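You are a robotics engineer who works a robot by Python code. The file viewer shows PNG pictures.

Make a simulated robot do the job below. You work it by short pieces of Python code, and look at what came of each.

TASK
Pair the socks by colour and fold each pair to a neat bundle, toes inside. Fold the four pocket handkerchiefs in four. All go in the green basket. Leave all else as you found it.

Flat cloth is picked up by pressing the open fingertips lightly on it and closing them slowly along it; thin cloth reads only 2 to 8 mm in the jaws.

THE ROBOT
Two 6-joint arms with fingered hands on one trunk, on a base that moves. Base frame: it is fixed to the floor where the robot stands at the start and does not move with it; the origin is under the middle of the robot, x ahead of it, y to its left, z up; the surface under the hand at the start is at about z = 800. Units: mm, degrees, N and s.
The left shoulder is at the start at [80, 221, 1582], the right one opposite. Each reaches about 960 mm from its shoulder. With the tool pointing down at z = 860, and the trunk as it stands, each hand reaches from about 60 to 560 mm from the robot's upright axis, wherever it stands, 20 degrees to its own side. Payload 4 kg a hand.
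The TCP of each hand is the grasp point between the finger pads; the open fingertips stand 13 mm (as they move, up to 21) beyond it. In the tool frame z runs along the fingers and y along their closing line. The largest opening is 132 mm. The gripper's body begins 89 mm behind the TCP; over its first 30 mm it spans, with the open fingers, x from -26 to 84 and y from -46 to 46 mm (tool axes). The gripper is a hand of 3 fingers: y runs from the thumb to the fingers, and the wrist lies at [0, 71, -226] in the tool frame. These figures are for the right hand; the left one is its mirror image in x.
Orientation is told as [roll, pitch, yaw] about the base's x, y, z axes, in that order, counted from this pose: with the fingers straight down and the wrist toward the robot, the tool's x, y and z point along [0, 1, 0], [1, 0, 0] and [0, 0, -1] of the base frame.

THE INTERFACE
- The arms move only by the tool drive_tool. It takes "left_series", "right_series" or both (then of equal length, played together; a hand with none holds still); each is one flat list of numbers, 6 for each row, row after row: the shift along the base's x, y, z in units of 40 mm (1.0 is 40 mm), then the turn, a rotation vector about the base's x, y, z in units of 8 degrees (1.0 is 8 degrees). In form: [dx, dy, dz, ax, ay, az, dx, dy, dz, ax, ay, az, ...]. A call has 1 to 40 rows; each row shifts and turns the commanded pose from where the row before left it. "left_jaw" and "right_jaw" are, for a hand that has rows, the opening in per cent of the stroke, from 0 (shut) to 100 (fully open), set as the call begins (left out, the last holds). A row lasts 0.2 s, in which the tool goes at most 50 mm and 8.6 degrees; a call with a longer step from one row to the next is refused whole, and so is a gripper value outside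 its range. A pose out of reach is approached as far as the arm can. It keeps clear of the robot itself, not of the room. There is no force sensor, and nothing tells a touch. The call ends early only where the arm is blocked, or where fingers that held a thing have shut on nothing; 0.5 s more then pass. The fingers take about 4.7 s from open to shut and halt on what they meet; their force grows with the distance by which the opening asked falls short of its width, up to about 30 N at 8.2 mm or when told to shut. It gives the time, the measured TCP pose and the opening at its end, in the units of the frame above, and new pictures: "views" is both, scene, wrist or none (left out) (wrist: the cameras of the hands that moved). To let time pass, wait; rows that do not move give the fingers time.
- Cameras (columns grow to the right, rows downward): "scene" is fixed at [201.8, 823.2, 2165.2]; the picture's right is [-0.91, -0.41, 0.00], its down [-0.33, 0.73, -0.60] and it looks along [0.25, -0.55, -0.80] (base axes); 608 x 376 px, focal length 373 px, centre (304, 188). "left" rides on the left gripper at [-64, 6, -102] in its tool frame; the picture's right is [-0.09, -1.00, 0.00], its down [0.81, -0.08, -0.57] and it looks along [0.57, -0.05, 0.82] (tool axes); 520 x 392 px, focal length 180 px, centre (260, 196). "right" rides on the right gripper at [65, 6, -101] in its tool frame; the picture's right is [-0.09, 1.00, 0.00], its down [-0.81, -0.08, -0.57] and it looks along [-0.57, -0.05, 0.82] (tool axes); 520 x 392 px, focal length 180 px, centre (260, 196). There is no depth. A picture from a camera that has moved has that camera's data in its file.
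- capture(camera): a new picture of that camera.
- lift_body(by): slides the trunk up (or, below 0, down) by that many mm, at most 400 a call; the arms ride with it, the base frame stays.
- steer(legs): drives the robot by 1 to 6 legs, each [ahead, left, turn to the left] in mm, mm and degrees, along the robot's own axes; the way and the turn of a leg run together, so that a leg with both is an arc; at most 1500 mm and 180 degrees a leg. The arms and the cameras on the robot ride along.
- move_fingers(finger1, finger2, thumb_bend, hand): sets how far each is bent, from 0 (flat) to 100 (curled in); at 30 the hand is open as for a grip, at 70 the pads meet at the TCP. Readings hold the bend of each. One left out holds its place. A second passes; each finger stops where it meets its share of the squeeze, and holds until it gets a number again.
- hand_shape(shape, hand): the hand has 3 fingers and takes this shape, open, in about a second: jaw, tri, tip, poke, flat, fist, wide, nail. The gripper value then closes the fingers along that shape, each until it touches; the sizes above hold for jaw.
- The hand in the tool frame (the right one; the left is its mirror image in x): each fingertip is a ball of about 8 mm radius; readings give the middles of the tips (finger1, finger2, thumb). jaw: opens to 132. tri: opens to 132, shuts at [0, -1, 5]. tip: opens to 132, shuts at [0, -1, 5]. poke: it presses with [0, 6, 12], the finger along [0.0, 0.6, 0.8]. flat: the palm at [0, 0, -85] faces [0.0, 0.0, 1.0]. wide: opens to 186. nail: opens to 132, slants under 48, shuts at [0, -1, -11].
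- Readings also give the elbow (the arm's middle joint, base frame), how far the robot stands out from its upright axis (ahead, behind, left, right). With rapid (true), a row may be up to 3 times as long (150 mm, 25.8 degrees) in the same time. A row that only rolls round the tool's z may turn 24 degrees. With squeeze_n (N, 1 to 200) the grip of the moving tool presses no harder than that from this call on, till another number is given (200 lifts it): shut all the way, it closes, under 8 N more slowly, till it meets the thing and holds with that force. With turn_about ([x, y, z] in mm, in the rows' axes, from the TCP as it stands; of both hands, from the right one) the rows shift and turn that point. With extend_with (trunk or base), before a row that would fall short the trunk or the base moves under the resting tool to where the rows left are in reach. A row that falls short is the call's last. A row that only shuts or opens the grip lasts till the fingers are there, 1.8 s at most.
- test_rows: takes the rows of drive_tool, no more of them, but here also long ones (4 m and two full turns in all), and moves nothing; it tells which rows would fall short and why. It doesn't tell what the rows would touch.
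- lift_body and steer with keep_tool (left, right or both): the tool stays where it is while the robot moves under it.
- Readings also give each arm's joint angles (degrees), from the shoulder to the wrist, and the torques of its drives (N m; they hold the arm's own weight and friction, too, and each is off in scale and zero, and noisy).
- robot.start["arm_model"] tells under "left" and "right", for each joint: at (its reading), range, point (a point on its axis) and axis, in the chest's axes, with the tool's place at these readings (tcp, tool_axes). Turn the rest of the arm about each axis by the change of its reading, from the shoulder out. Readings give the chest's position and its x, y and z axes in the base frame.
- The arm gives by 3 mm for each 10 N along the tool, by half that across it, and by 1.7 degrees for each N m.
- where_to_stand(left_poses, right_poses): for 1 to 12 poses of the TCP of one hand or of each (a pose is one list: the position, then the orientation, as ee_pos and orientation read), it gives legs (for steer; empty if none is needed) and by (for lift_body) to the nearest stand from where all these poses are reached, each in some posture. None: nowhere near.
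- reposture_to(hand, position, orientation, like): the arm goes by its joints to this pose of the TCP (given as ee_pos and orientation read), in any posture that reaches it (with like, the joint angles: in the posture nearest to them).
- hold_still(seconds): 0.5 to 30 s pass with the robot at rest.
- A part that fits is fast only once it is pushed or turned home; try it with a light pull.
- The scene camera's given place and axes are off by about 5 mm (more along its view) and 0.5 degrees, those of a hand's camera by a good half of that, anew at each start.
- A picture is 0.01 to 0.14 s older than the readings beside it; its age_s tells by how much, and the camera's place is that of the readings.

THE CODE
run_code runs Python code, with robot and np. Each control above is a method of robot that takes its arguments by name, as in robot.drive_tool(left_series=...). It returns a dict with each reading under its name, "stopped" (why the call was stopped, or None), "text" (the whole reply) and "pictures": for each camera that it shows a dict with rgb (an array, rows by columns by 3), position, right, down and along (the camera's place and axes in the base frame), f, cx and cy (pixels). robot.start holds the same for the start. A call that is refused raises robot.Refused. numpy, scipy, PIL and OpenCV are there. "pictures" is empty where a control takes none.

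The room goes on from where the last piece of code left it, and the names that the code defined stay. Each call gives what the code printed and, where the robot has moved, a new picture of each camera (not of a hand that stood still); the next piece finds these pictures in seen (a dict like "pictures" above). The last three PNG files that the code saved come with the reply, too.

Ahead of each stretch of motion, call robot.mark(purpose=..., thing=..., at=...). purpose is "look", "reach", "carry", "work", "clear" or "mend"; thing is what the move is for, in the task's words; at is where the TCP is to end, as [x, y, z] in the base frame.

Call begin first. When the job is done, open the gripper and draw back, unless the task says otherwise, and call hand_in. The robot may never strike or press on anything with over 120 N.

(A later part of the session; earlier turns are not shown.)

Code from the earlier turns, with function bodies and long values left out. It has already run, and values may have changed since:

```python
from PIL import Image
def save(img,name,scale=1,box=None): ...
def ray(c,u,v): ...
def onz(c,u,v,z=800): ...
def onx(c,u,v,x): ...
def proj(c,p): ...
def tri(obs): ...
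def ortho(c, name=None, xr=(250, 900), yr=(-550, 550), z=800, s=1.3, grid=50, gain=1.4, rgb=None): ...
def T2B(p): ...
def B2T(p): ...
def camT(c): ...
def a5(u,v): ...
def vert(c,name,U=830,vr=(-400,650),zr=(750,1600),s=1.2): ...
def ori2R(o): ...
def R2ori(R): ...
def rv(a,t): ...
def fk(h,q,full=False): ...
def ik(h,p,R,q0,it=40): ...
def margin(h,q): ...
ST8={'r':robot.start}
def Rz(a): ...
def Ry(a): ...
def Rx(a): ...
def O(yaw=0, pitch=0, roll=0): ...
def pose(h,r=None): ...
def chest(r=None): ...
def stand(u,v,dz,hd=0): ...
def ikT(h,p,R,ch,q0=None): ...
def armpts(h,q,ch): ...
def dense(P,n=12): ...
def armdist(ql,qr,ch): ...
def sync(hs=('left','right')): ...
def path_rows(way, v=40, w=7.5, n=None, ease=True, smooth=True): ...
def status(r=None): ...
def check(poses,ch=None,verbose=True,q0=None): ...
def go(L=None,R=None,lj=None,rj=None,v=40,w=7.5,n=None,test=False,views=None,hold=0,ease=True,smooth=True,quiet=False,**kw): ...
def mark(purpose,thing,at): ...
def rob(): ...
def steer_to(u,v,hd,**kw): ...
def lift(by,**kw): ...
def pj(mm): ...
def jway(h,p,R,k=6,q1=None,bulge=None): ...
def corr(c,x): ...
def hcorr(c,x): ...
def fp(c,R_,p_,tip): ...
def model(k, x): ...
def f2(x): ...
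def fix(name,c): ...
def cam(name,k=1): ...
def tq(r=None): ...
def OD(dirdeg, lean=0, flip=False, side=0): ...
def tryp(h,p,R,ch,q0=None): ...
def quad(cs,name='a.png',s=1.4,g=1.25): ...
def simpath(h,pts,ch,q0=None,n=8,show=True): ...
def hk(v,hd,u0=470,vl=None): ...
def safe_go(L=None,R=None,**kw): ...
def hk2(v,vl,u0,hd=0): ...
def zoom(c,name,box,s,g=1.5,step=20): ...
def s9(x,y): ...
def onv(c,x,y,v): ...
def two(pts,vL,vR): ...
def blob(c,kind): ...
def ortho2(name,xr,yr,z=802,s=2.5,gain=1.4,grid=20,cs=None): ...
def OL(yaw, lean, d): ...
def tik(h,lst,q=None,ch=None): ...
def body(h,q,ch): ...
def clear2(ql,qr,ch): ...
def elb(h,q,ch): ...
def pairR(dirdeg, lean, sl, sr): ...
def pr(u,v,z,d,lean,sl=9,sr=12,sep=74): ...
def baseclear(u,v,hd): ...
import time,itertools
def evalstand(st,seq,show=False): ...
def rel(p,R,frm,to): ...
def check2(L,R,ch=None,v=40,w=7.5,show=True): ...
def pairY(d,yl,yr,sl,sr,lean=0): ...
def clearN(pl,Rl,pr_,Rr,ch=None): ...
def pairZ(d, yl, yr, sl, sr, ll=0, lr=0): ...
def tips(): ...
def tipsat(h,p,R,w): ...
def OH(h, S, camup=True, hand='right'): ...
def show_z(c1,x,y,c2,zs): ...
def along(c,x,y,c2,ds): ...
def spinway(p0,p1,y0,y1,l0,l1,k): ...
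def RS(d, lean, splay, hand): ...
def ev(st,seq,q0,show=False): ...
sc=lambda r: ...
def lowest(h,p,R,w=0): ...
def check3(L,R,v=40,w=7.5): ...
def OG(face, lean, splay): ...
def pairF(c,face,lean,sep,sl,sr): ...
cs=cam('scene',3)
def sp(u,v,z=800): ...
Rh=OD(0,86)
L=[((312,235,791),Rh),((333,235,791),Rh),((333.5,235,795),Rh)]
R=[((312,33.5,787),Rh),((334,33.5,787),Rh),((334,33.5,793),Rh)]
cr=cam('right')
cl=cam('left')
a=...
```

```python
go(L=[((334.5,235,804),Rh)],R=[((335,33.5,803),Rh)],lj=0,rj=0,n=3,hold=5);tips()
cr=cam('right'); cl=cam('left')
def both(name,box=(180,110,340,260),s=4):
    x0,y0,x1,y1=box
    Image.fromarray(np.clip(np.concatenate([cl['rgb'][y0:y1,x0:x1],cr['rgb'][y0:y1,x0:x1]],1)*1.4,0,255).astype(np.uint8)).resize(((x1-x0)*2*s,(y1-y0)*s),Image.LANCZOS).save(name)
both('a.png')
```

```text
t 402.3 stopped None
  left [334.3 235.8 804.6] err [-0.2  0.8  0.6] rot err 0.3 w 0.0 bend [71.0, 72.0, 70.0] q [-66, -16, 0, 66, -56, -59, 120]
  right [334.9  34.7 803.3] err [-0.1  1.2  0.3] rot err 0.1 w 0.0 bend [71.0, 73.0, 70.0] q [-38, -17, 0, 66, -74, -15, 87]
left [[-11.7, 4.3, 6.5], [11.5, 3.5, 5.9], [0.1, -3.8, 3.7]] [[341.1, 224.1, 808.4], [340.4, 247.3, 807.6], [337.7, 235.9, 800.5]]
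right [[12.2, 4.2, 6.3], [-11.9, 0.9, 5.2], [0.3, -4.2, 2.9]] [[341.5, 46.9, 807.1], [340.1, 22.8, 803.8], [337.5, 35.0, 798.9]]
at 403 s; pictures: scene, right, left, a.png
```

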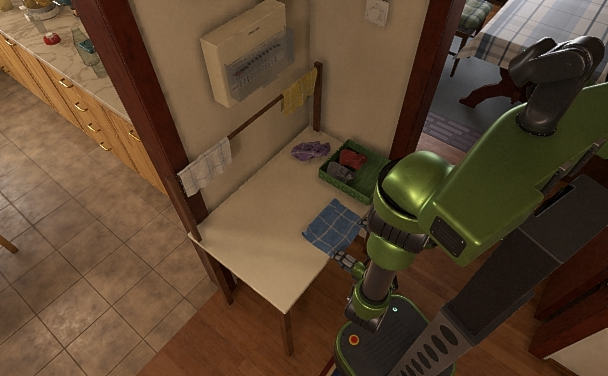

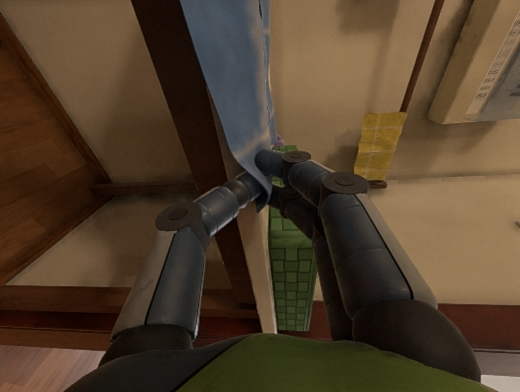

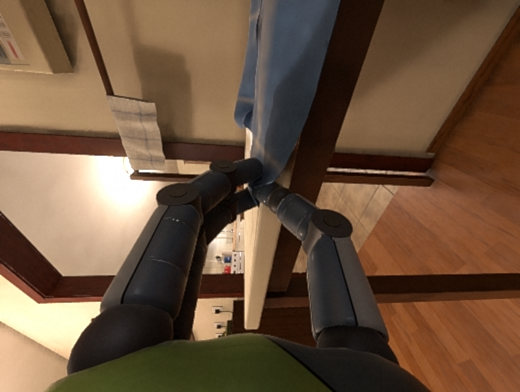

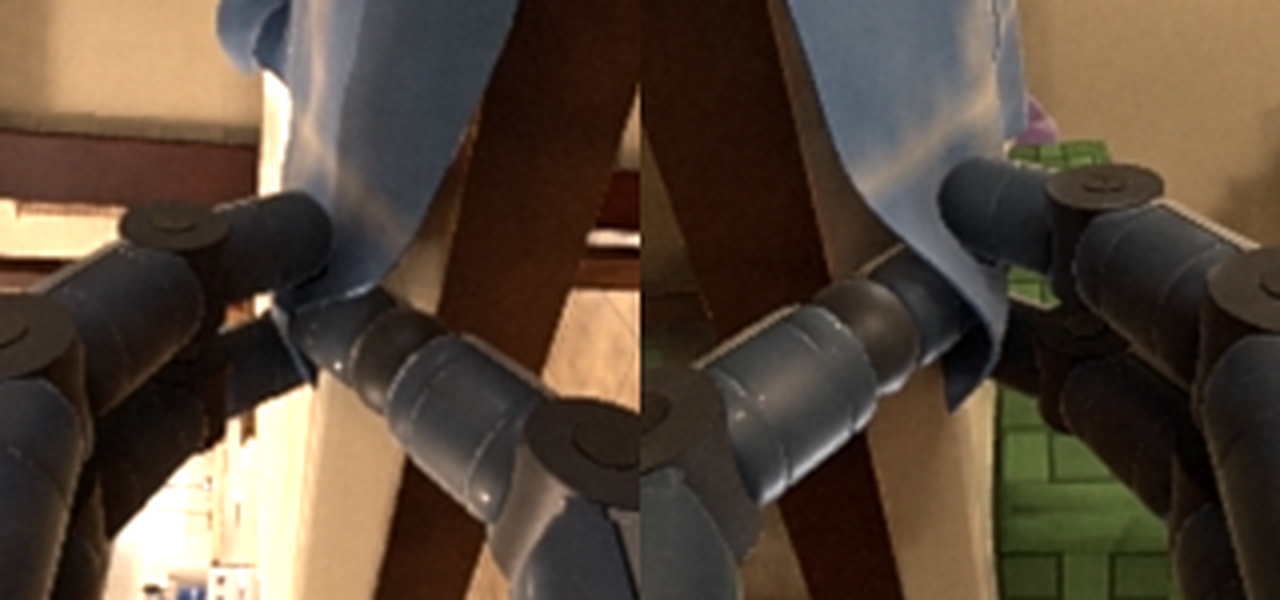

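```python
def LR(seq): return [s[0] for s in seq],[s[1] for s in seq]
up=[pairF((333,134.5,850),0,80,199,0,0),pairF((365,135,940),0,72,198,0,0),pairF((400,138,1030),-12,68,198,0,3),pairF((425,145,1060),-45,62,198,0,10),pairF((439,152,1050),-90,52,198,0,20)]
lay=[pairF((439,150,1020),-90,50,198,0,18),pairF((439,120,990),-90,48,198,0,15),pairF((439,72,942),-90,46,198,0,10),pairF((439,22,892),-90,45,198,0,6)]
ret=[pairF((439,14,884),-90,45,198,0,5),pairF((439,42,872),-90,44,198,0,4),pairF((439,77,848),-90,41,198,0,3),pairF((439,110,827),-90,38,198,0,3)]
check3(*LR(up+lay+ret),v=35)
q0=(np.array(ST8['r']['left_joint angles'],float),np.array(ST8['r']['right_joint angles'],float))
ev((*rob()[:2],-70,rob()[2]),up+lay+ret,q0,True)
go(*LR(up+lay),v=35,test=True);
```

```text
[26, 25, 25, 24, 24, 26, 28, 30, 33, 35, 39, 43, 44, 44, 45, 36, 18, 4, -4, -11, -4, 0, 7, 15, 23, 18, 13, 11, 11] [41, 42, 40, 39, 35, 28, 22, 19, 18, 18, 19, 18, 15, 13, 11, 10, 9, 8, 8, 13, 16, 19, 22, 25, 28, 29, 32, 36, 38]
[333. 234. 850.] 0 25 [-64, -21, 0, 84, -45, -65, 102] [-29, -24, 0, 85, -17, -23, 25]
[365. 234. 940.] 0 24 [-50, -26, 0, 109, -31, -73, 74] [-26, -24, 0, 107, -5, -51, 11]
[ 421.  235. 1030.] 0 30 [-28, -26, 0, 126, -16, -77, 34] [-32, -21, 0, 122, -10, -75, 25]
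[ 495.  215. 1060.] 0 44 [-1, -11, 0, 123, 9, -92, -25] [-50, -11, 0, 123, -19, -98, 64]
[ 538.  152. 1050.] 0 2 [0, 15, 0, 96, 11, -107, -69] [-59, 6, 0, 107, -18, -106, 111]
[ 538.  150. 1020.] 0 -7 [-1, 14, 0, 92, 9, -104, -69] [-58, 5, 0, 103, -15, -102, 114]
[538. 120. 990.] 0 -1 [-5, 16, 0, 86, 7, -99, -66] [-53, 3, 0, 102, -12, -99, 113]
[538.  72. 942.] 0 9 [-11, 19, 0, 73, 5, -90, -61] [-45, 0, 0, 97, -8, -93, 110]
[538.  22. 892.] 0 26 [-16, 26, 0, 55, 4, -79, -57] [-37, 0, 0, 90, -5, -87, 106]
[538.  14. 884.] 0 29 [-16, 28, 0, 51, 4, -76, -57] [-36, 0, 0, 89, -5, -86, 105]
[538.  42. 872.] 0 21 [-14, 25, 0, 53, 3, -76, -59] [-39, 2, 0, 85, -4, -85, 109]
[538.  77. 848.] 0 16 [-12, 24, 0, 52, 0, -76, -60] [-42, 5, 0, 78, -1, -81, 113]
[538. 110. 827.] 0 15 [-10, 23, 0, 50, -3, -75, -62] [-45, 7, 0, 73, 1, -77, 115]
check rows 25 err {'left': np.float64(0.1), 'right': np.float64(0.1)} margin {'left': 8, 'right': 9} armdist 91 {'left': [-15, 24, 0, 59, 4, -80, -58], 'right': [-39, 0, 0, 91, -6, -87, 107]}
left hand would fall short: row 19 (row 19: the arm would meet the other arm; short by 5.0 mm and 1.0 degrees; another posture of the arm reaches the last pose; with extend_with the robot looks for a place from which the rows are in reach)
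left fingertips at the last pose, as now bent (base frame): [[515.0, -109.0, 891.0], [539.0, -113.0, 891.0], [528.0, -106.0, 888.0]]
right fingertips at the last pose, as now bent (base frame): [[347.0, -67.0, 892.0], [324.0, -60.0, 889.0], [336.0, -58.0, 888.0]]
at 403 s; pictures: scene
```

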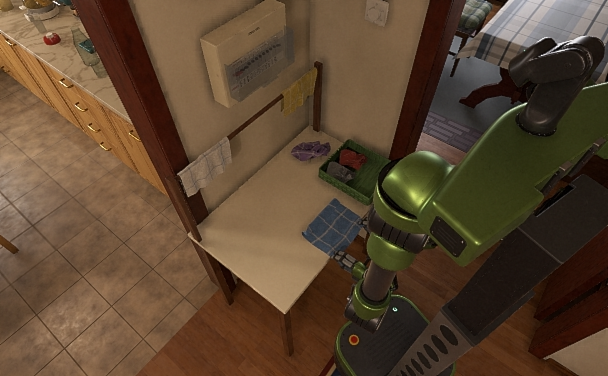

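```python
def pairG(c,face,ll,lr,sep,sl,sr):
    e=Rz(face)@np.array([0,1.,0]);c=np.array(c,float)
    return ((c+e*sep/2,OG(face,ll,-sl)),(c-e*sep/2,OG(face,lr,sr)))
st=(*rob()[:2],-70,rob()[2])
for ll,lr,sr in[(65,45,20),(70,40,20),(65,40,25),(75,45,15),(65,55,25),(60,35,25)]:
    s=[pairG((439,138,1045),-90,ll,lr,198,0,sr),pairG((439,136,1020),-90,ll,lr,198,0,sr),pairG((439,106,990),-90,ll-3,lr,198,0,sr-3)]
    print(ll,lr,sr,ev(st,up[:4]+s,q0),[ev(st,up[:4]+[x],q0)[1:] for x in s])
```

```text
65 45 20 (0, 12, 24) [(12, 24), (16, 24), (17, 24)]
70 40 20 (0, 13, 24) [(13, 24), (17, 24), (17, 24)]
65 40 25 (0, 17, 24) [(17, 24), (17, 24), (17, 24)]
75 45 15 (0, 8, 24) [(8, 24), (12, 24), (15, 24)]
65 55 25 (0, 13, 18) [(13, 24), (17, 18), (17, 19)]
60 35 25 (0, 14, 24) [(14, 24), (17, 24), (17, 24)]
at 403 s; pictures: none, as the robot has not moved
```

```python
up=[pairF((333,134.5,850),0,80,199,0,0),pairF((365,135,940),0,72,198,0,0),pairF((400,138,1030),-12,68,198,0,3),pairG((425,142,1062),-45,64,58,198,0,10),pairG((439,142,1052),-90,64,43,198,0,20)]
check3(*LR(up),v=32)
mark('mend','blue handkerchief',(340,142,1052))
safe_go(*LR(up),v=32)
time.sleep(2)
cr=cam('right'); cl=cam('left'); cs=cam('scene',2)
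quad([cl,cr],'a.png');zoom(cs,'b.png',(280,160,400,270),7)
```

```text
[26, 25, 25, 24, 24, 25, 26, 28, 31, 34, 36, 40, 44, 47, 51, 55, 59, 64, 57, 48] [41, 42, 40, 39, 38, 32, 26, 21, 19, 18, 18, 19, 15, 13, 12, 11, 10, 10, 10, 11]
t 407.3 stopped None
  left [ 537.1  143.1 1053. ] err [-0.9  1.1  1. ] rot err 0.2 w 0.0 bend [71.0, 71.0, 70.0] q [7, 11, 0, 97, 24, -101, -73]
  right [ 340.3  143.5 1052.3] err [0.3 1.5 0.3] rot err 0.2 w 0.0 bend [71.0, 73.0, 70.0] q [-59, 5, 0, 111, -12, -104, 114]
at 412 s; pictures: scene, right, left, a.png, b.png
```

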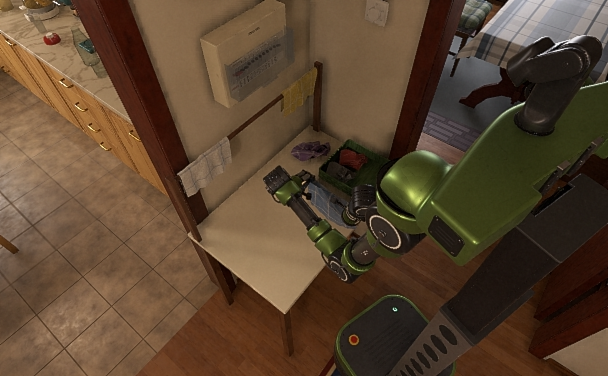

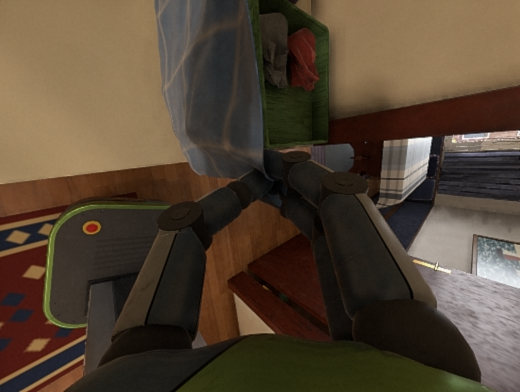

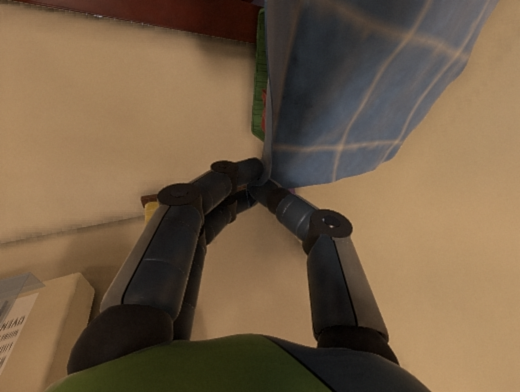

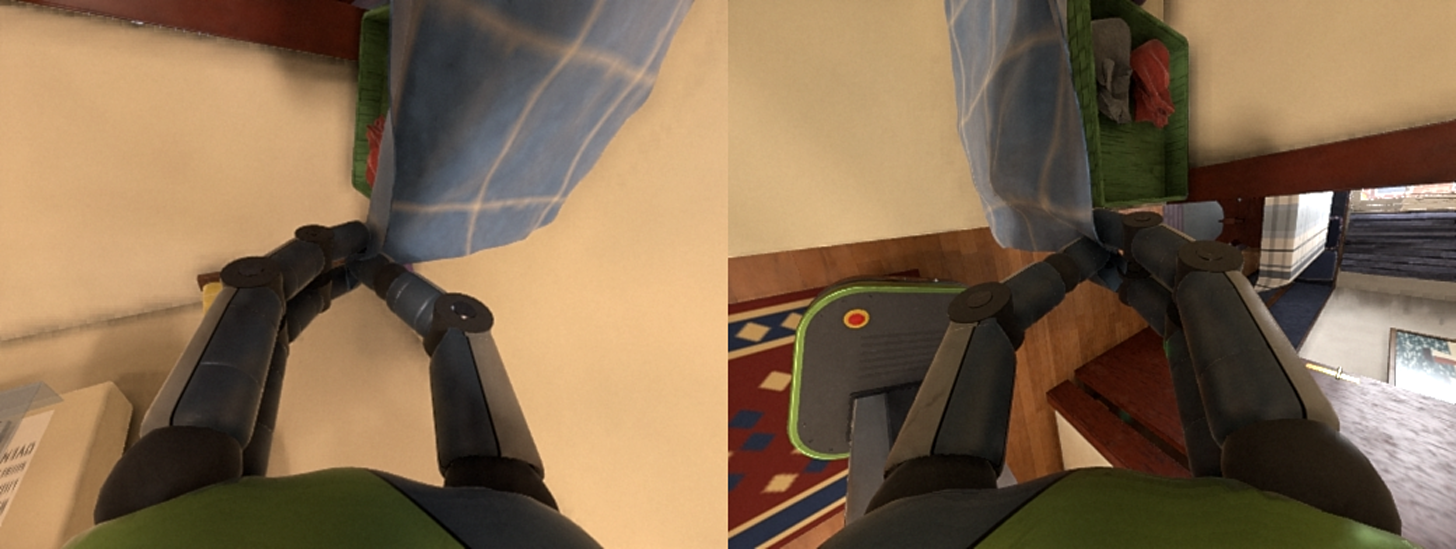

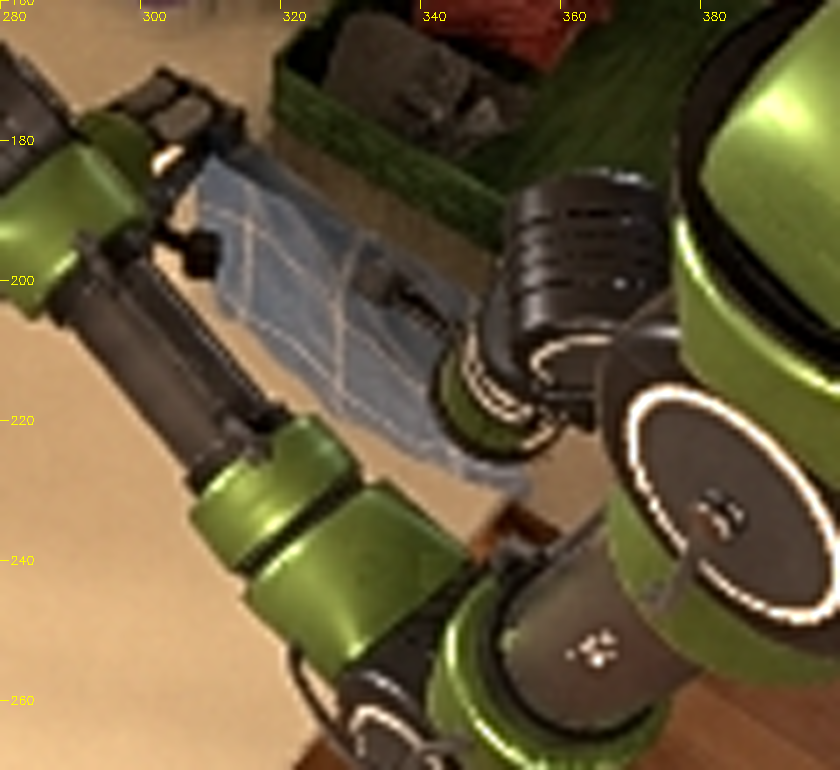

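```python
import cv2
def vorth(c,axis,val,hr,zr,s=2.0,gain=1.5,grid=20):
    H=np.arange(hr[0],hr[1],1/s);Z=np.arange(zr[1],zr[0],-1/s);HH,ZZ=np.meshgrid(H,Z)
    P=np.stack([HH,np.full_like(HH,val),ZZ],-1) if axis=='v' else np.stack([np.full_like(HH,val),HH,ZZ],-1)
    px,d=proj(c,P);px[d<=0]=-1
    im=cv2.remap(np.asarray(c['rgb']).astype(np.uint8),px[...,0].astype(np.float32),px[...,1].astype(np.float32),cv2.INTER_CUBIC)
    im=np.clip(im*gain,0,255).astype(np.uint8).copy()
    ov=im.copy()
    for h in range(int(np.ceil(hr[0]/grid))*grid,int(hr[1]),grid):
        x=int((h-hr[0])*s);cv2.line(ov,(x,0),(x,im.shape[0]),(0,255,200),1)
    for z in range(int(np.ceil(zr[0]/grid))*grid,int(zr[1]),grid):
        y=int((zr[1]-z)*s);cv2.line(ov,(0,y),(im.shape[1],y),(0,255,200),1)
    im=cv2.addWeighted(ov,0.25,im,0.75,0)
    for h in range(int(np.ceil(hr[0]/grid))*grid,int(hr[1]),grid*2): cv2.putText(im,str(h),(int((h-hr[0])*s),12),0,0.42,(255,255,255),1)
    for z in range(int(np.ceil(zr[0]/grid))*grid,int(zr[1]),grid): cv2.putText(im,str(z),(0,int((zr[1]-z)*s)),0,0.42,(255,255,255),1)
    return im
Image.fromarray(np.concatenate([vorth(c,'v',132,(300,580),(780,1080),1.8) for c in(cr,cl,cs)],1)).save('a.png')
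```

```text
at 412 s; pictures: a.png
```

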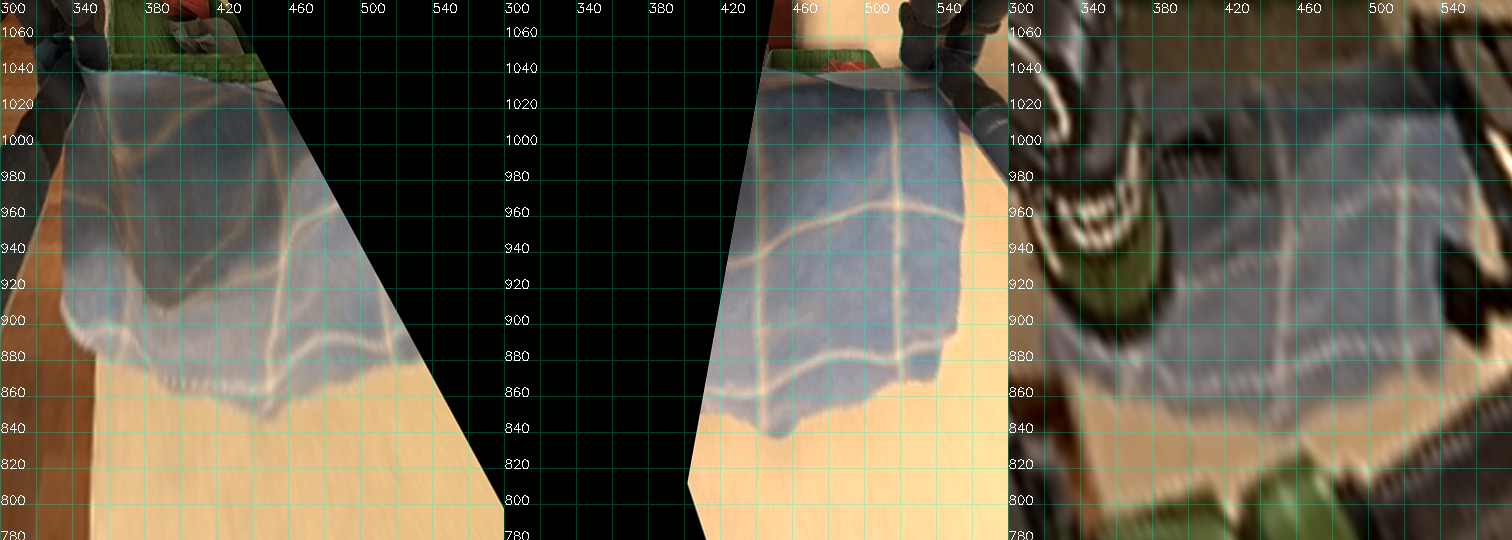

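```python
pre=[pairG((439,156,1037),-90,65,43,198,0,20)]
lay=[pairG((439,114,1025),-90,62,43,198,0,18),pairG((439,78,1000),-90,58,43,198,0,16),pairG((439,52,962),-90,54,43,198,0,12),pairG((439,26,918),-90,50,44,198,0,8),pairG((439,12,894),-90,48,44,198,0,6)]
check3(*LR(pre+lay),v=40)
mark('work','blue handkerchief',(340,12,894))
safe_go(*LR(pre),v=10,hold=4,quiet=True)
safe_go(*LR(lay),v=44,ease=False)
cr=cam('right'); cl=cam('left'); cs=cam('scene',2)
quad([cl,cr],'a.png')
ortho2('b.png',(290,600),(-60,200),z=803,s=1.9,cs=(cl,cr,cs))
```

```text
[42, 53, 53, 46, 37, 32, 32] [13, 14, 16, 19, 22, 25, 27]
t 416.5 stopped None
  left [537.9  12.8 894.1] err [-0.1  0.8  0.1] rot err 0.1 w 0.0 bend [71.0, 71.0, 70.0] q [-13, 22, 0, 61, 7, -78, -60]
  right [340.4  13.8 894.1] err [0.4 1.8 0.1] rot err 0.3 w 0.0 bend [71.0, 72.0, 71.0] q [-40, 0, 0, 91, -6, -88, 108]
at 417 s; pictures: scene, right, left, a.png, b.png
```

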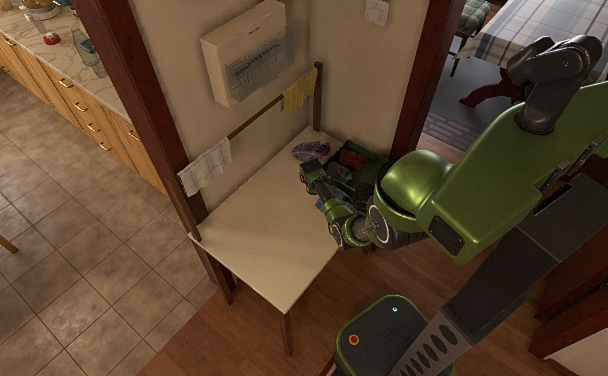

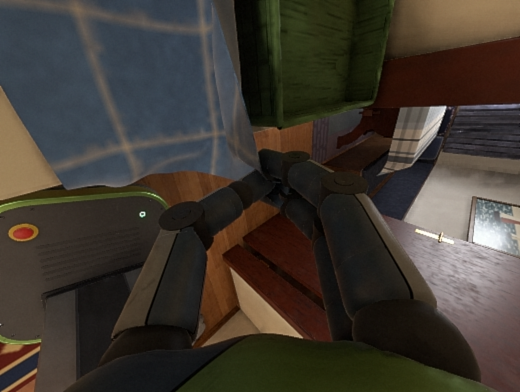

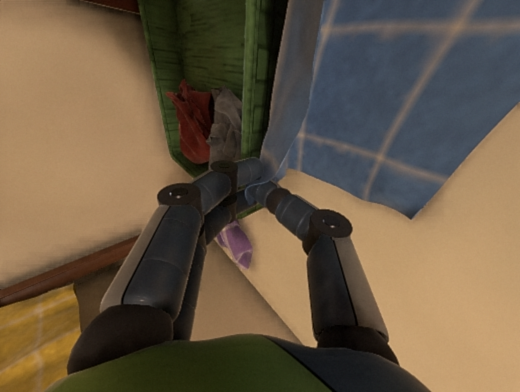

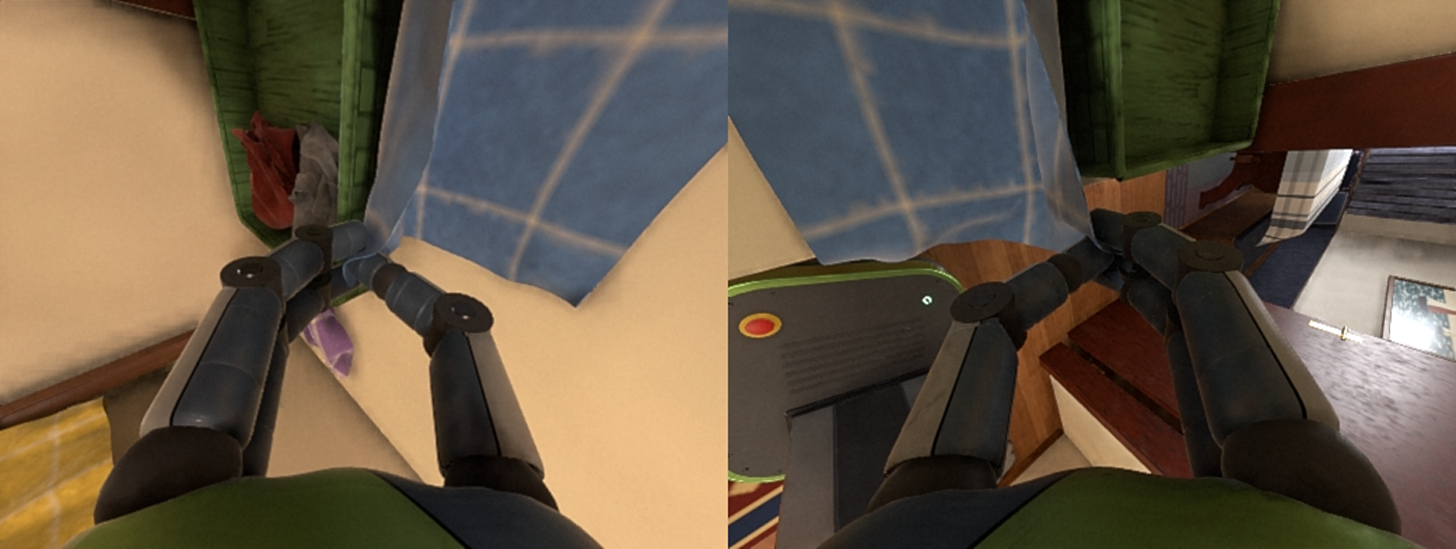

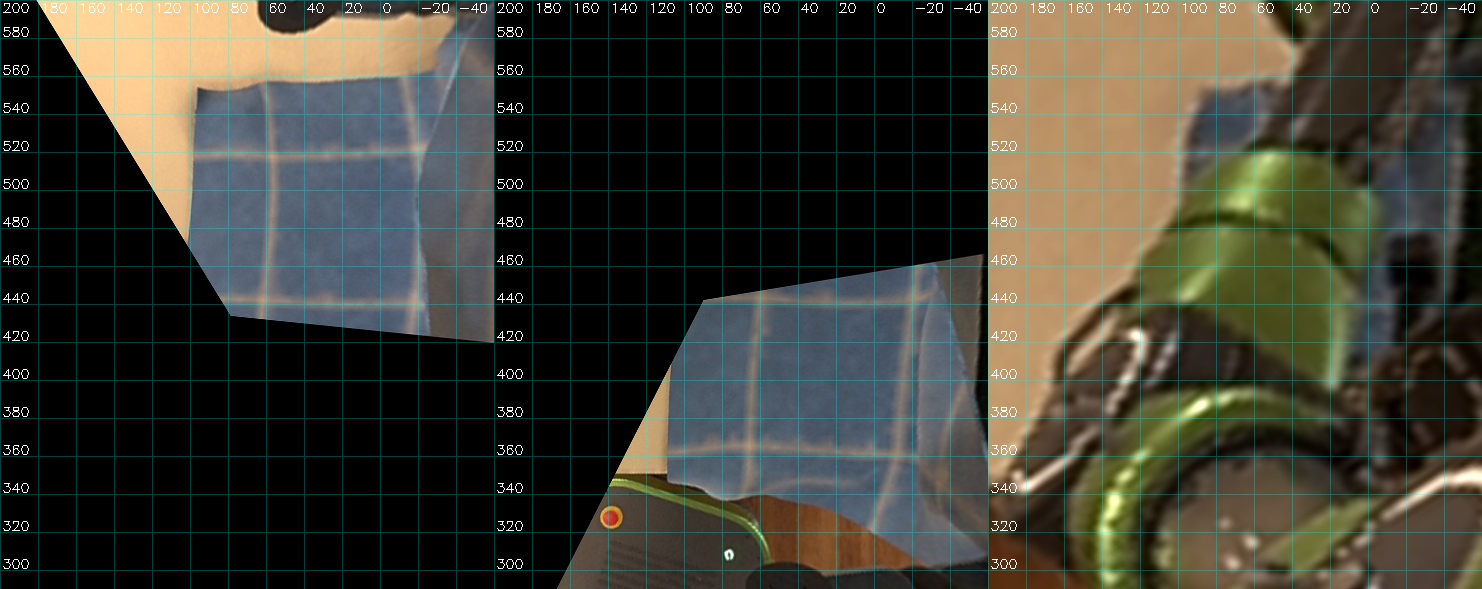

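```python
def two2(vl,vr,z,ll,lr,sr=4,ul=539,ur=341): return (((ul,vl,z),OG(-90,ll,0)),((ur,vr,z),OG(-90,lr,sr)))
ret=[two2(12,14,884,48,44),two2(30,35,870,46,43),two2(60,66,848,43,40),two2(88,95,826,39,38)]
check3(*LR(ret),v=20)
print(lowest('left',np.array(ret[-1][0][0],float),ret[-1][0][1],14))
mark('work','blue handkerchief',(341,95,826))
safe_go(*LR(ret),v=20)
cr=cam('right'); cl=cam('left'); cs=cam('scene',2)
quad([cl,cr],'a.png')
ortho2('b.png',(290,600),(-60,200),z=803,s=1.9,cs=(cl,cr,cs))
```

```text
[27, 23, 21, 20, 19, 17, 17] [28, 29, 31, 33, 35, 37, 39]
(np.float64(804.4), 7)
t 419.7 stopped None
  left [539.2  88.6 826.4] err [0.2 0.6 0.4] rot err 0.3 w 0.0 bend [71.0, 71.0, 70.0] q [-9, 22, 0, 52, -1, -74, -63]
  right [341.4  96.9 825.7] err [ 0.4  1.9 -0.3] rot err 0.2 w 0.0 bend [71.0, 72.0, 71.0] q [-47, 7, 0, 73, 0, -76, 116]
at 420 s; pictures: scene, right, left, a.png, b.png
```

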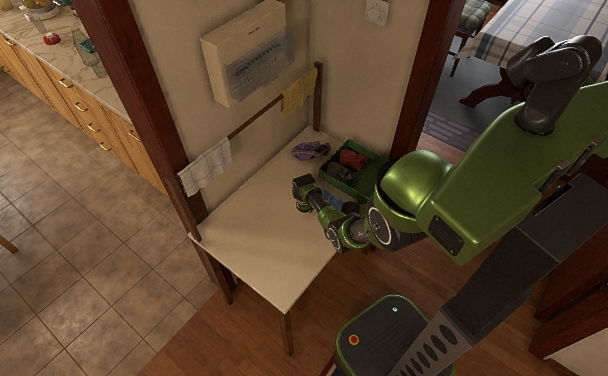

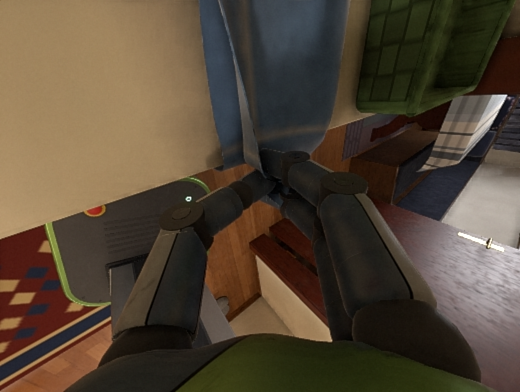

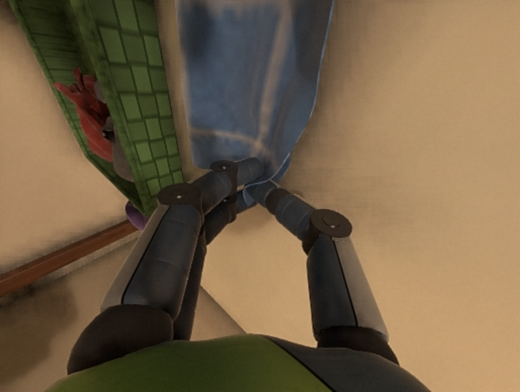

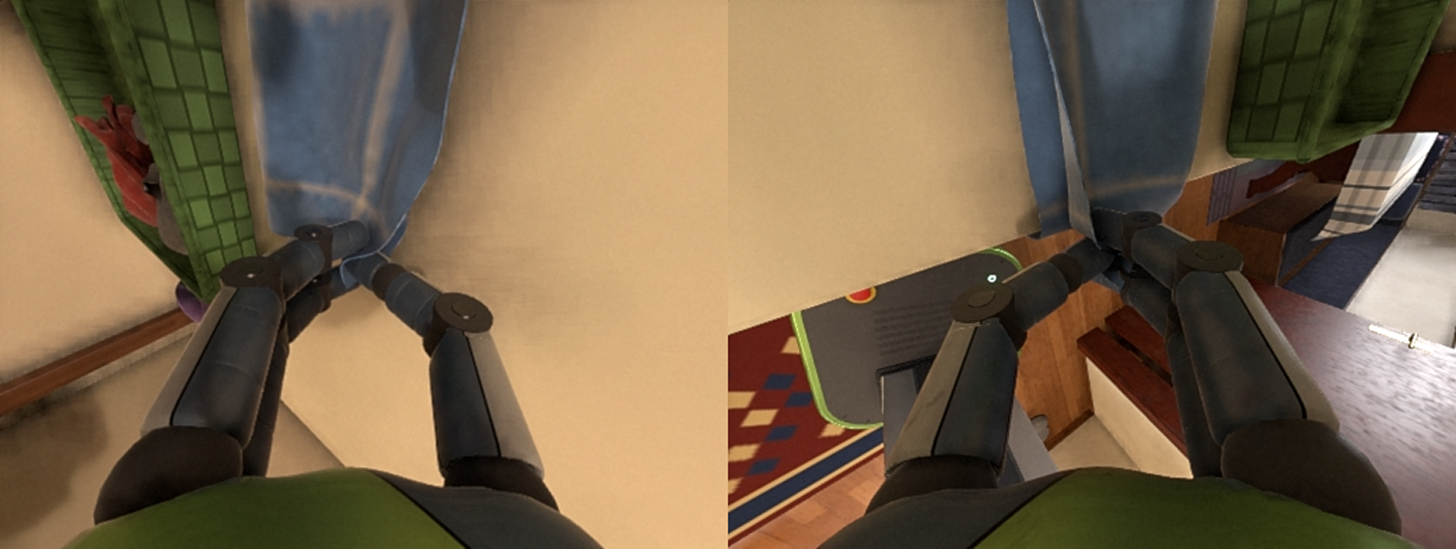

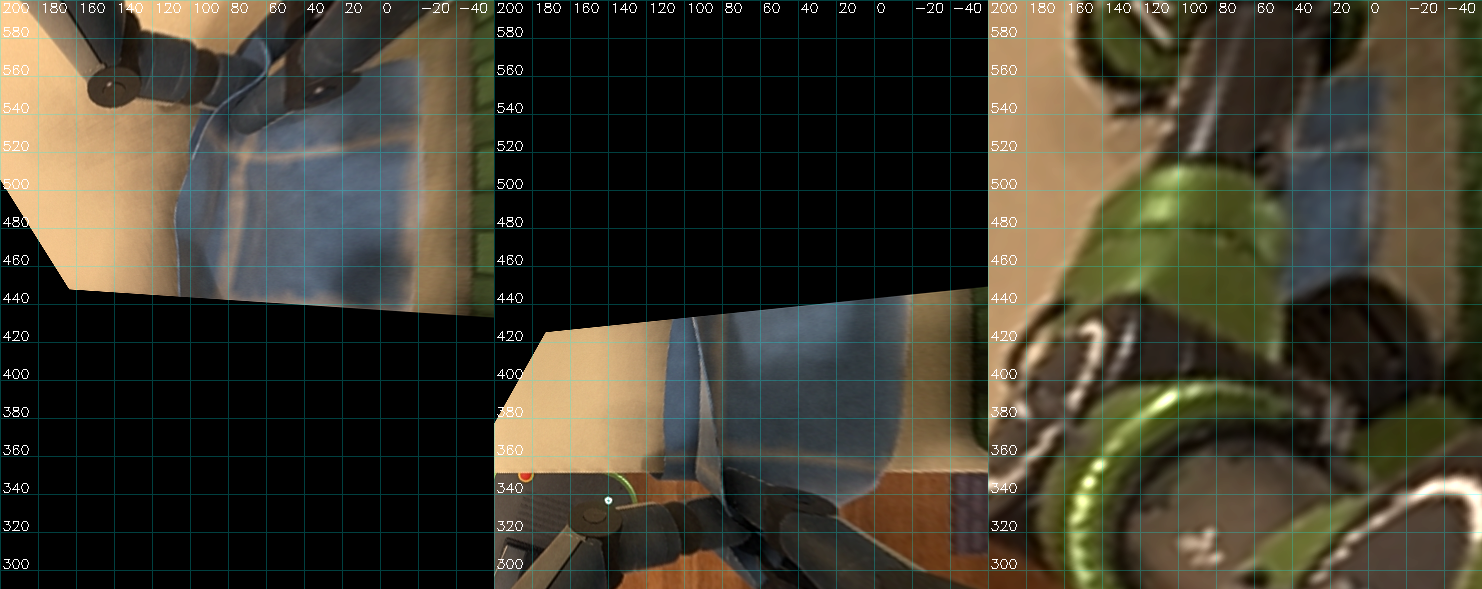

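```python
mark('clear','blue handkerchief',(341,135,840))
go(L=[(None,None)],R=[(None,None)],lj=pj(15),rj=pj(15),hold=2,quiet=True)
safe_go(*LR([two2(112,119,827,39,38),two2(132,135,838,42,40)]),v=14)
cr=cam('right'); cl=cam('left')
quad([cl,cr],'a.png')
ortho2('b.png',(290,600),(-60,200),z=805,s=2.4,cs=(cl,cr))
L=[((530,150,880),OG(-80,45,0)),((450,160,895),OG(-55,52,0)),((350,140,880),OG(-25,62,-15)),((295,105,830),OG(0,76,-33)),((296,95,800),OG(0,84,-35))]
R=[((325,125,865),OG(-70,42,8)),((300,70,870),OG(-35,50,15)),((290,25,855),OG(-5,62,25)),((288,10,820),OG(0,76,33)),((296,8,800),OG(0,84,35))]
check3(L,R);check2(L,R)
```

```text
t 422.8 stopped None
  left [539.2 133.3 839.2] err [0.2 1.3 1.2] rot err 0.1 w 14.8 bend [65.0, 65.0, 66.0] q [-3, 17, 0, 61, 2, -77, -70]
  right [341.6 136.5 838. ] err [0.6 1.5 0. ] rot err 0.2 w 15.6 bend [65.0, 65.0, 65.0] q [-52, 11, 0, 70, -2, -78, 122]
[4, 15, 29, 44, 63, 70, 69, 68, 66, 68, 69, 71, 72, 73, 74, 65, 58, 51, 47] [36, 33, 31, 31, 31, 32, 33, 34, 36, 40, 39, 37, 37, 38, 40, 40, 44, 42, 41]
rows 19 err 0.1 margin 31 clear 4 {'left': [-66, -13, 0, 63, -67, -34, 103], 'right': [19, -13, 0, 62, 59, -53, -109]}
at 423 s; pictures: scene, right, left, a.png, b.png
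```

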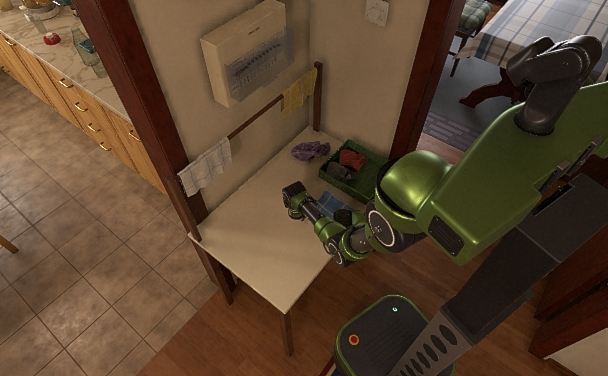

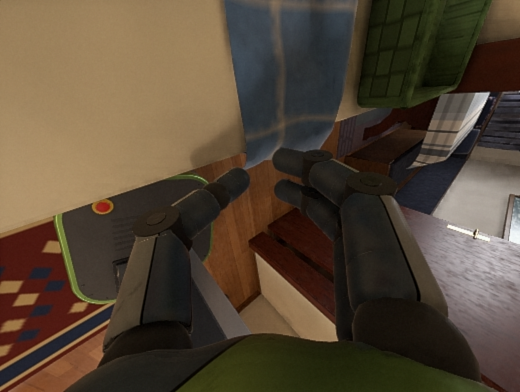

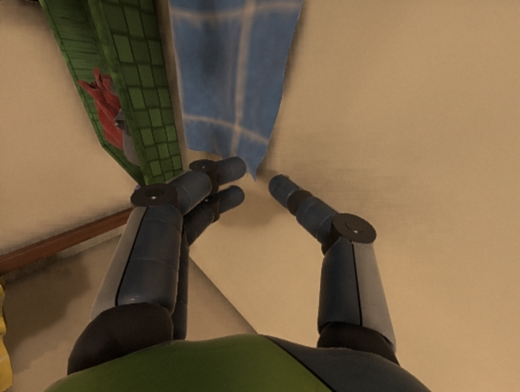

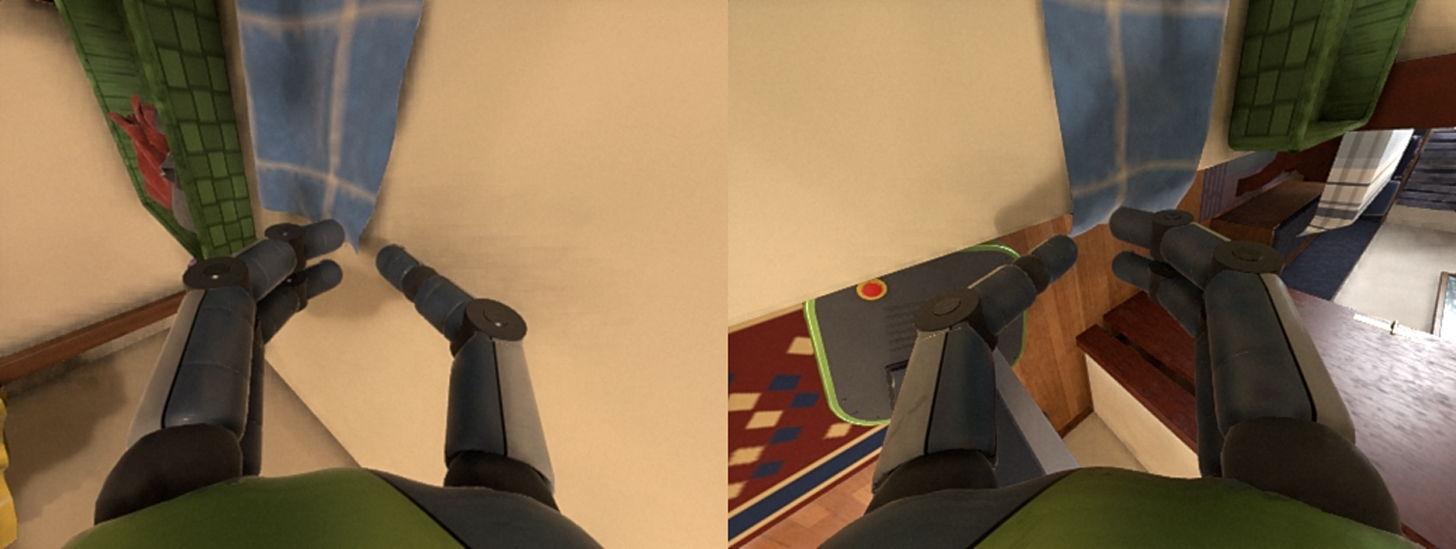

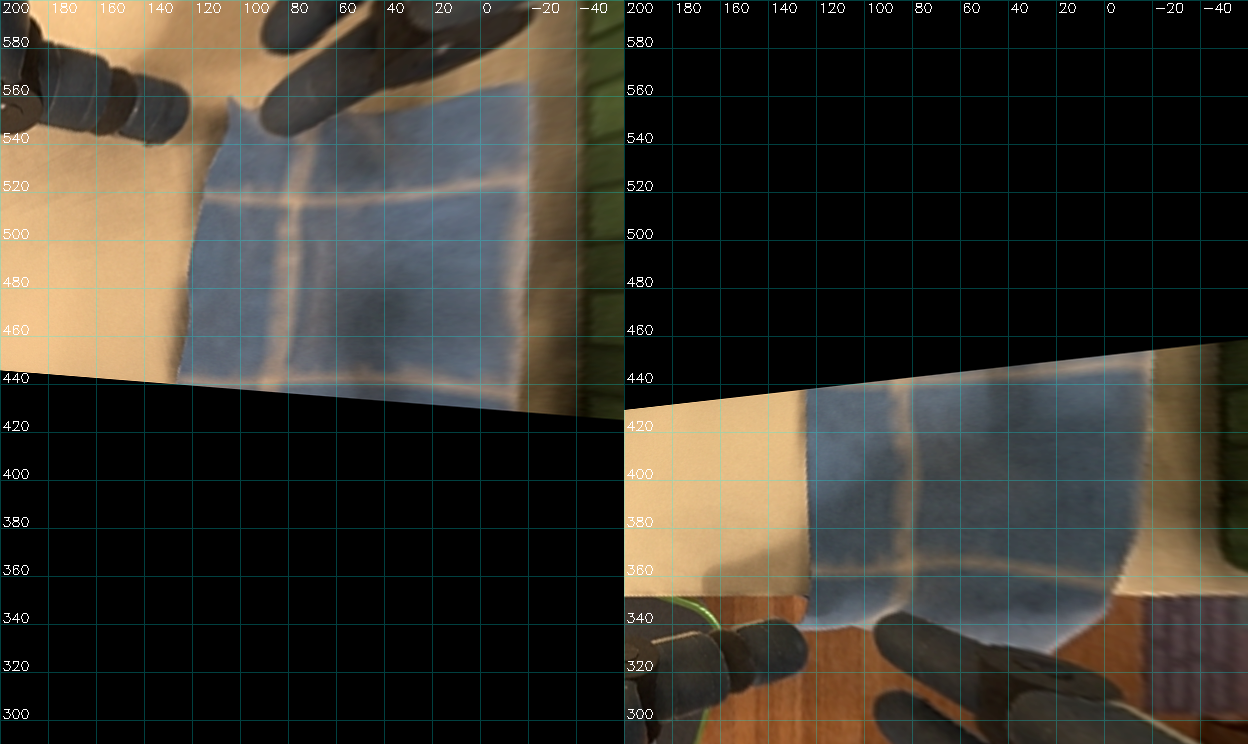

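```python
L=[((530,152,885),OG(-82,47,0)),((450,165,895),OG(-55,52,0)),((350,145,880),OG(-25,62,-15)),((292,122,830),OG(0,76,-33)),((296,115,797),OG(0,85,-35))]
R=[((322,125,858),OG(-72,42,10)),((300,70,870),OG(-35,50,15)),((290,25,855),OG(-5,62,25)),((286,2,820),OG(0,76,33)),((296,0,797),OG(0,85,35))]
check3(L,R)
mark('reach','blue handkerchief',(334,22,800))
safe_go(L=L,R=R,lj=pj(46),rj=pj(46))
cr=cam('right'); cl=cam('left'); cs=cam('scene',3)
quad([cl,cr],'a.png')
ortho(cs,'b.png',xr=(280,600),yr=(-60,200),z=803,s=2.6,grid=20)
```

```text
[6, 23, 40, 56, 73, 75, 73, 70, 68, 70, 72, 73, 74, 77, 79, 79, 81, 77, 75] [36, 33, 31, 31, 32, 32, 33, 35, 37, 40, 39, 37, 37, 38, 40, 39, 43, 41, 41]
t 428.1 stopped None
  left [295.8 116.3 798.3] err [-0.2  1.3  1.3] rot err 0.3 w 44.5 bend [56.0, 56.0, 57.0] q [-64, -17, 0, 64, -72, -32, 107]
  right [296.9   1.4 797. ] err [0.9 1.4 0. ] rot err 0.2 w 45.6 bend [56.0, 56.0, 56.0] q [17, -12, 0, 61, 61, -51, -110]
at 428 s; pictures: scene, right, left, a.png, b.png
```

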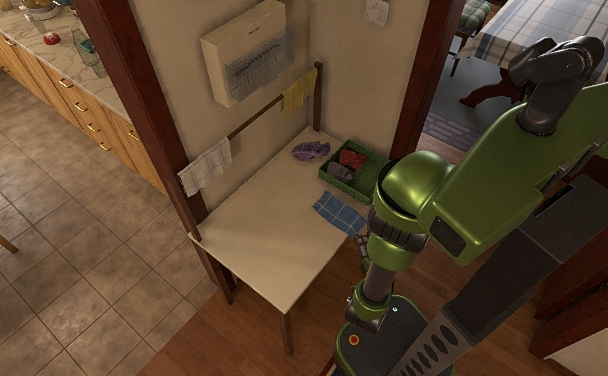

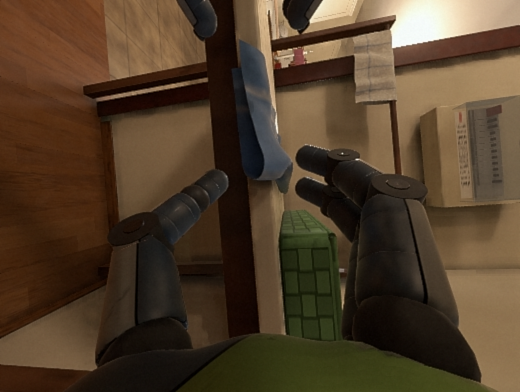

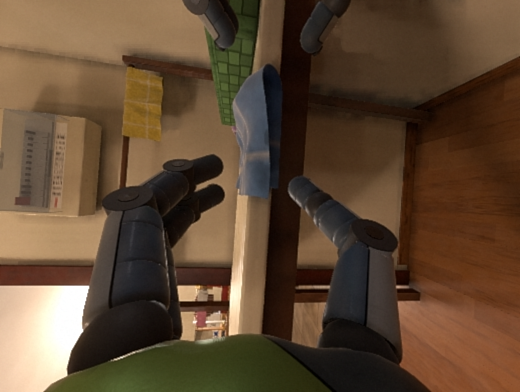

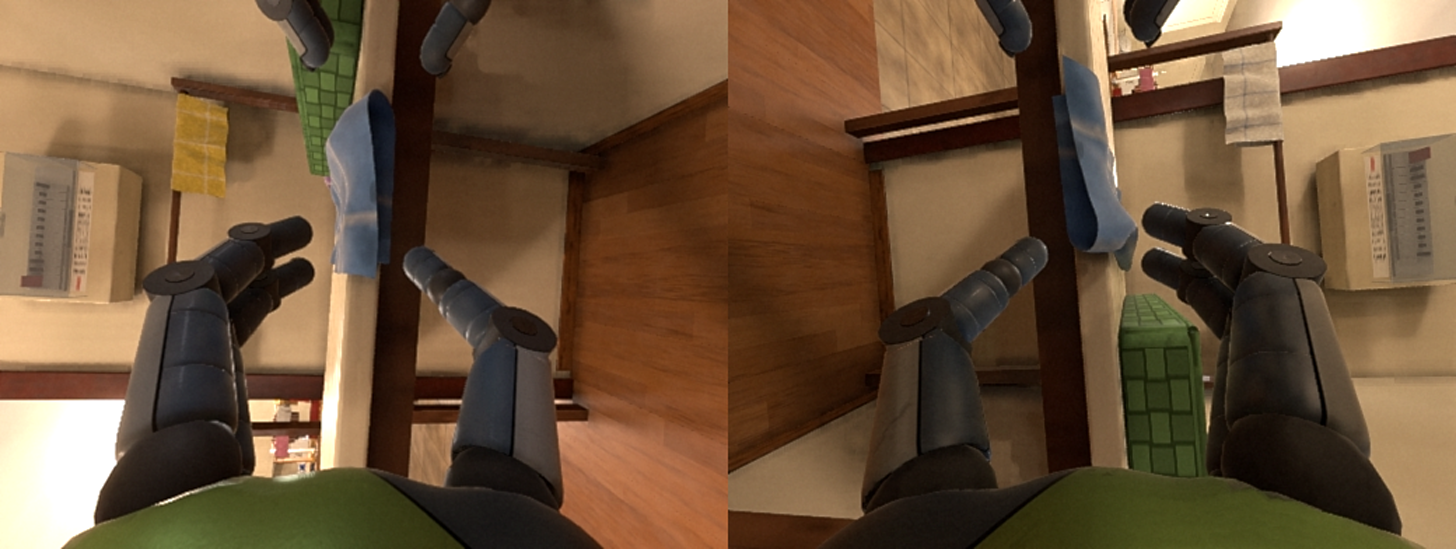

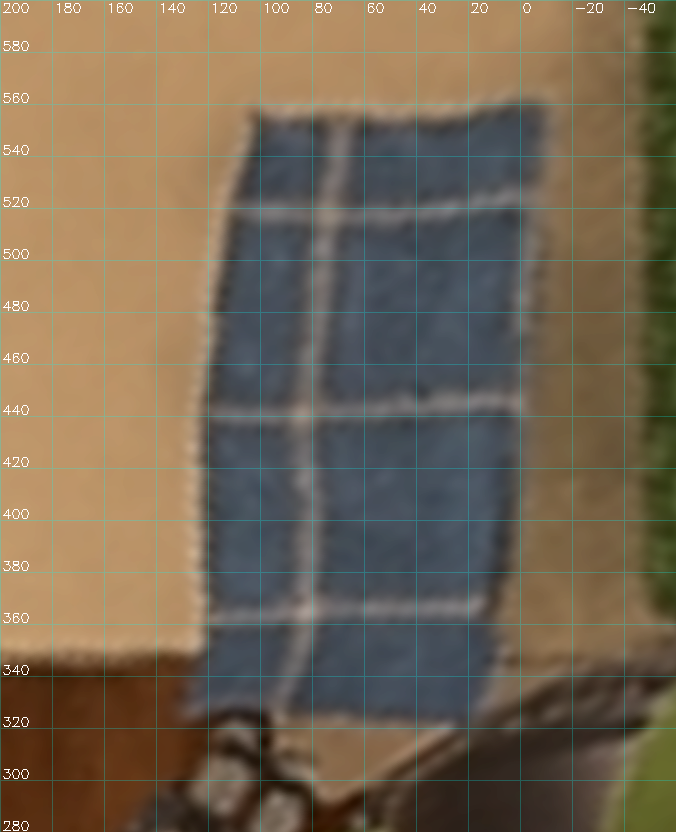

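```python
zoom(cl,'a.png',(220,50,310,210),6,step=10);zoom(cr,'b.png',(215,30,305,200),6,step=10)
for nm,a,b in[('topcorner',(268,197),(239.5,40)),('botcorner',(278.5,187),(232,68)),('tube',(270,64),(254,180))]:
    print(nm,tri([(cl,*a),(cr,*b)]))
print(onx(cl,255,250,349) if False else '', cl['position'].round(),cr['position'].round())
```

```text
topcorner (array([326.96967463, 122.61480613, 783.5335466 ]), [np.float64(1.5676807487716842), np.float64(1.5676807487714333)])
botcorner (array([342.38046206, 112.18872664, 771.16758677]), [np.float64(1.7674342488176273), np.float64(1.7674342488177734)])
tube (array([328.25247613,   5.07620551, 787.98454002]), [np.float64(0.49411817271696434), np.float64(0.49411817271721964)])
 [171. 122. 811.] [180.  -9. 813.]
at 428 s; pictures: a.png, b.png
```

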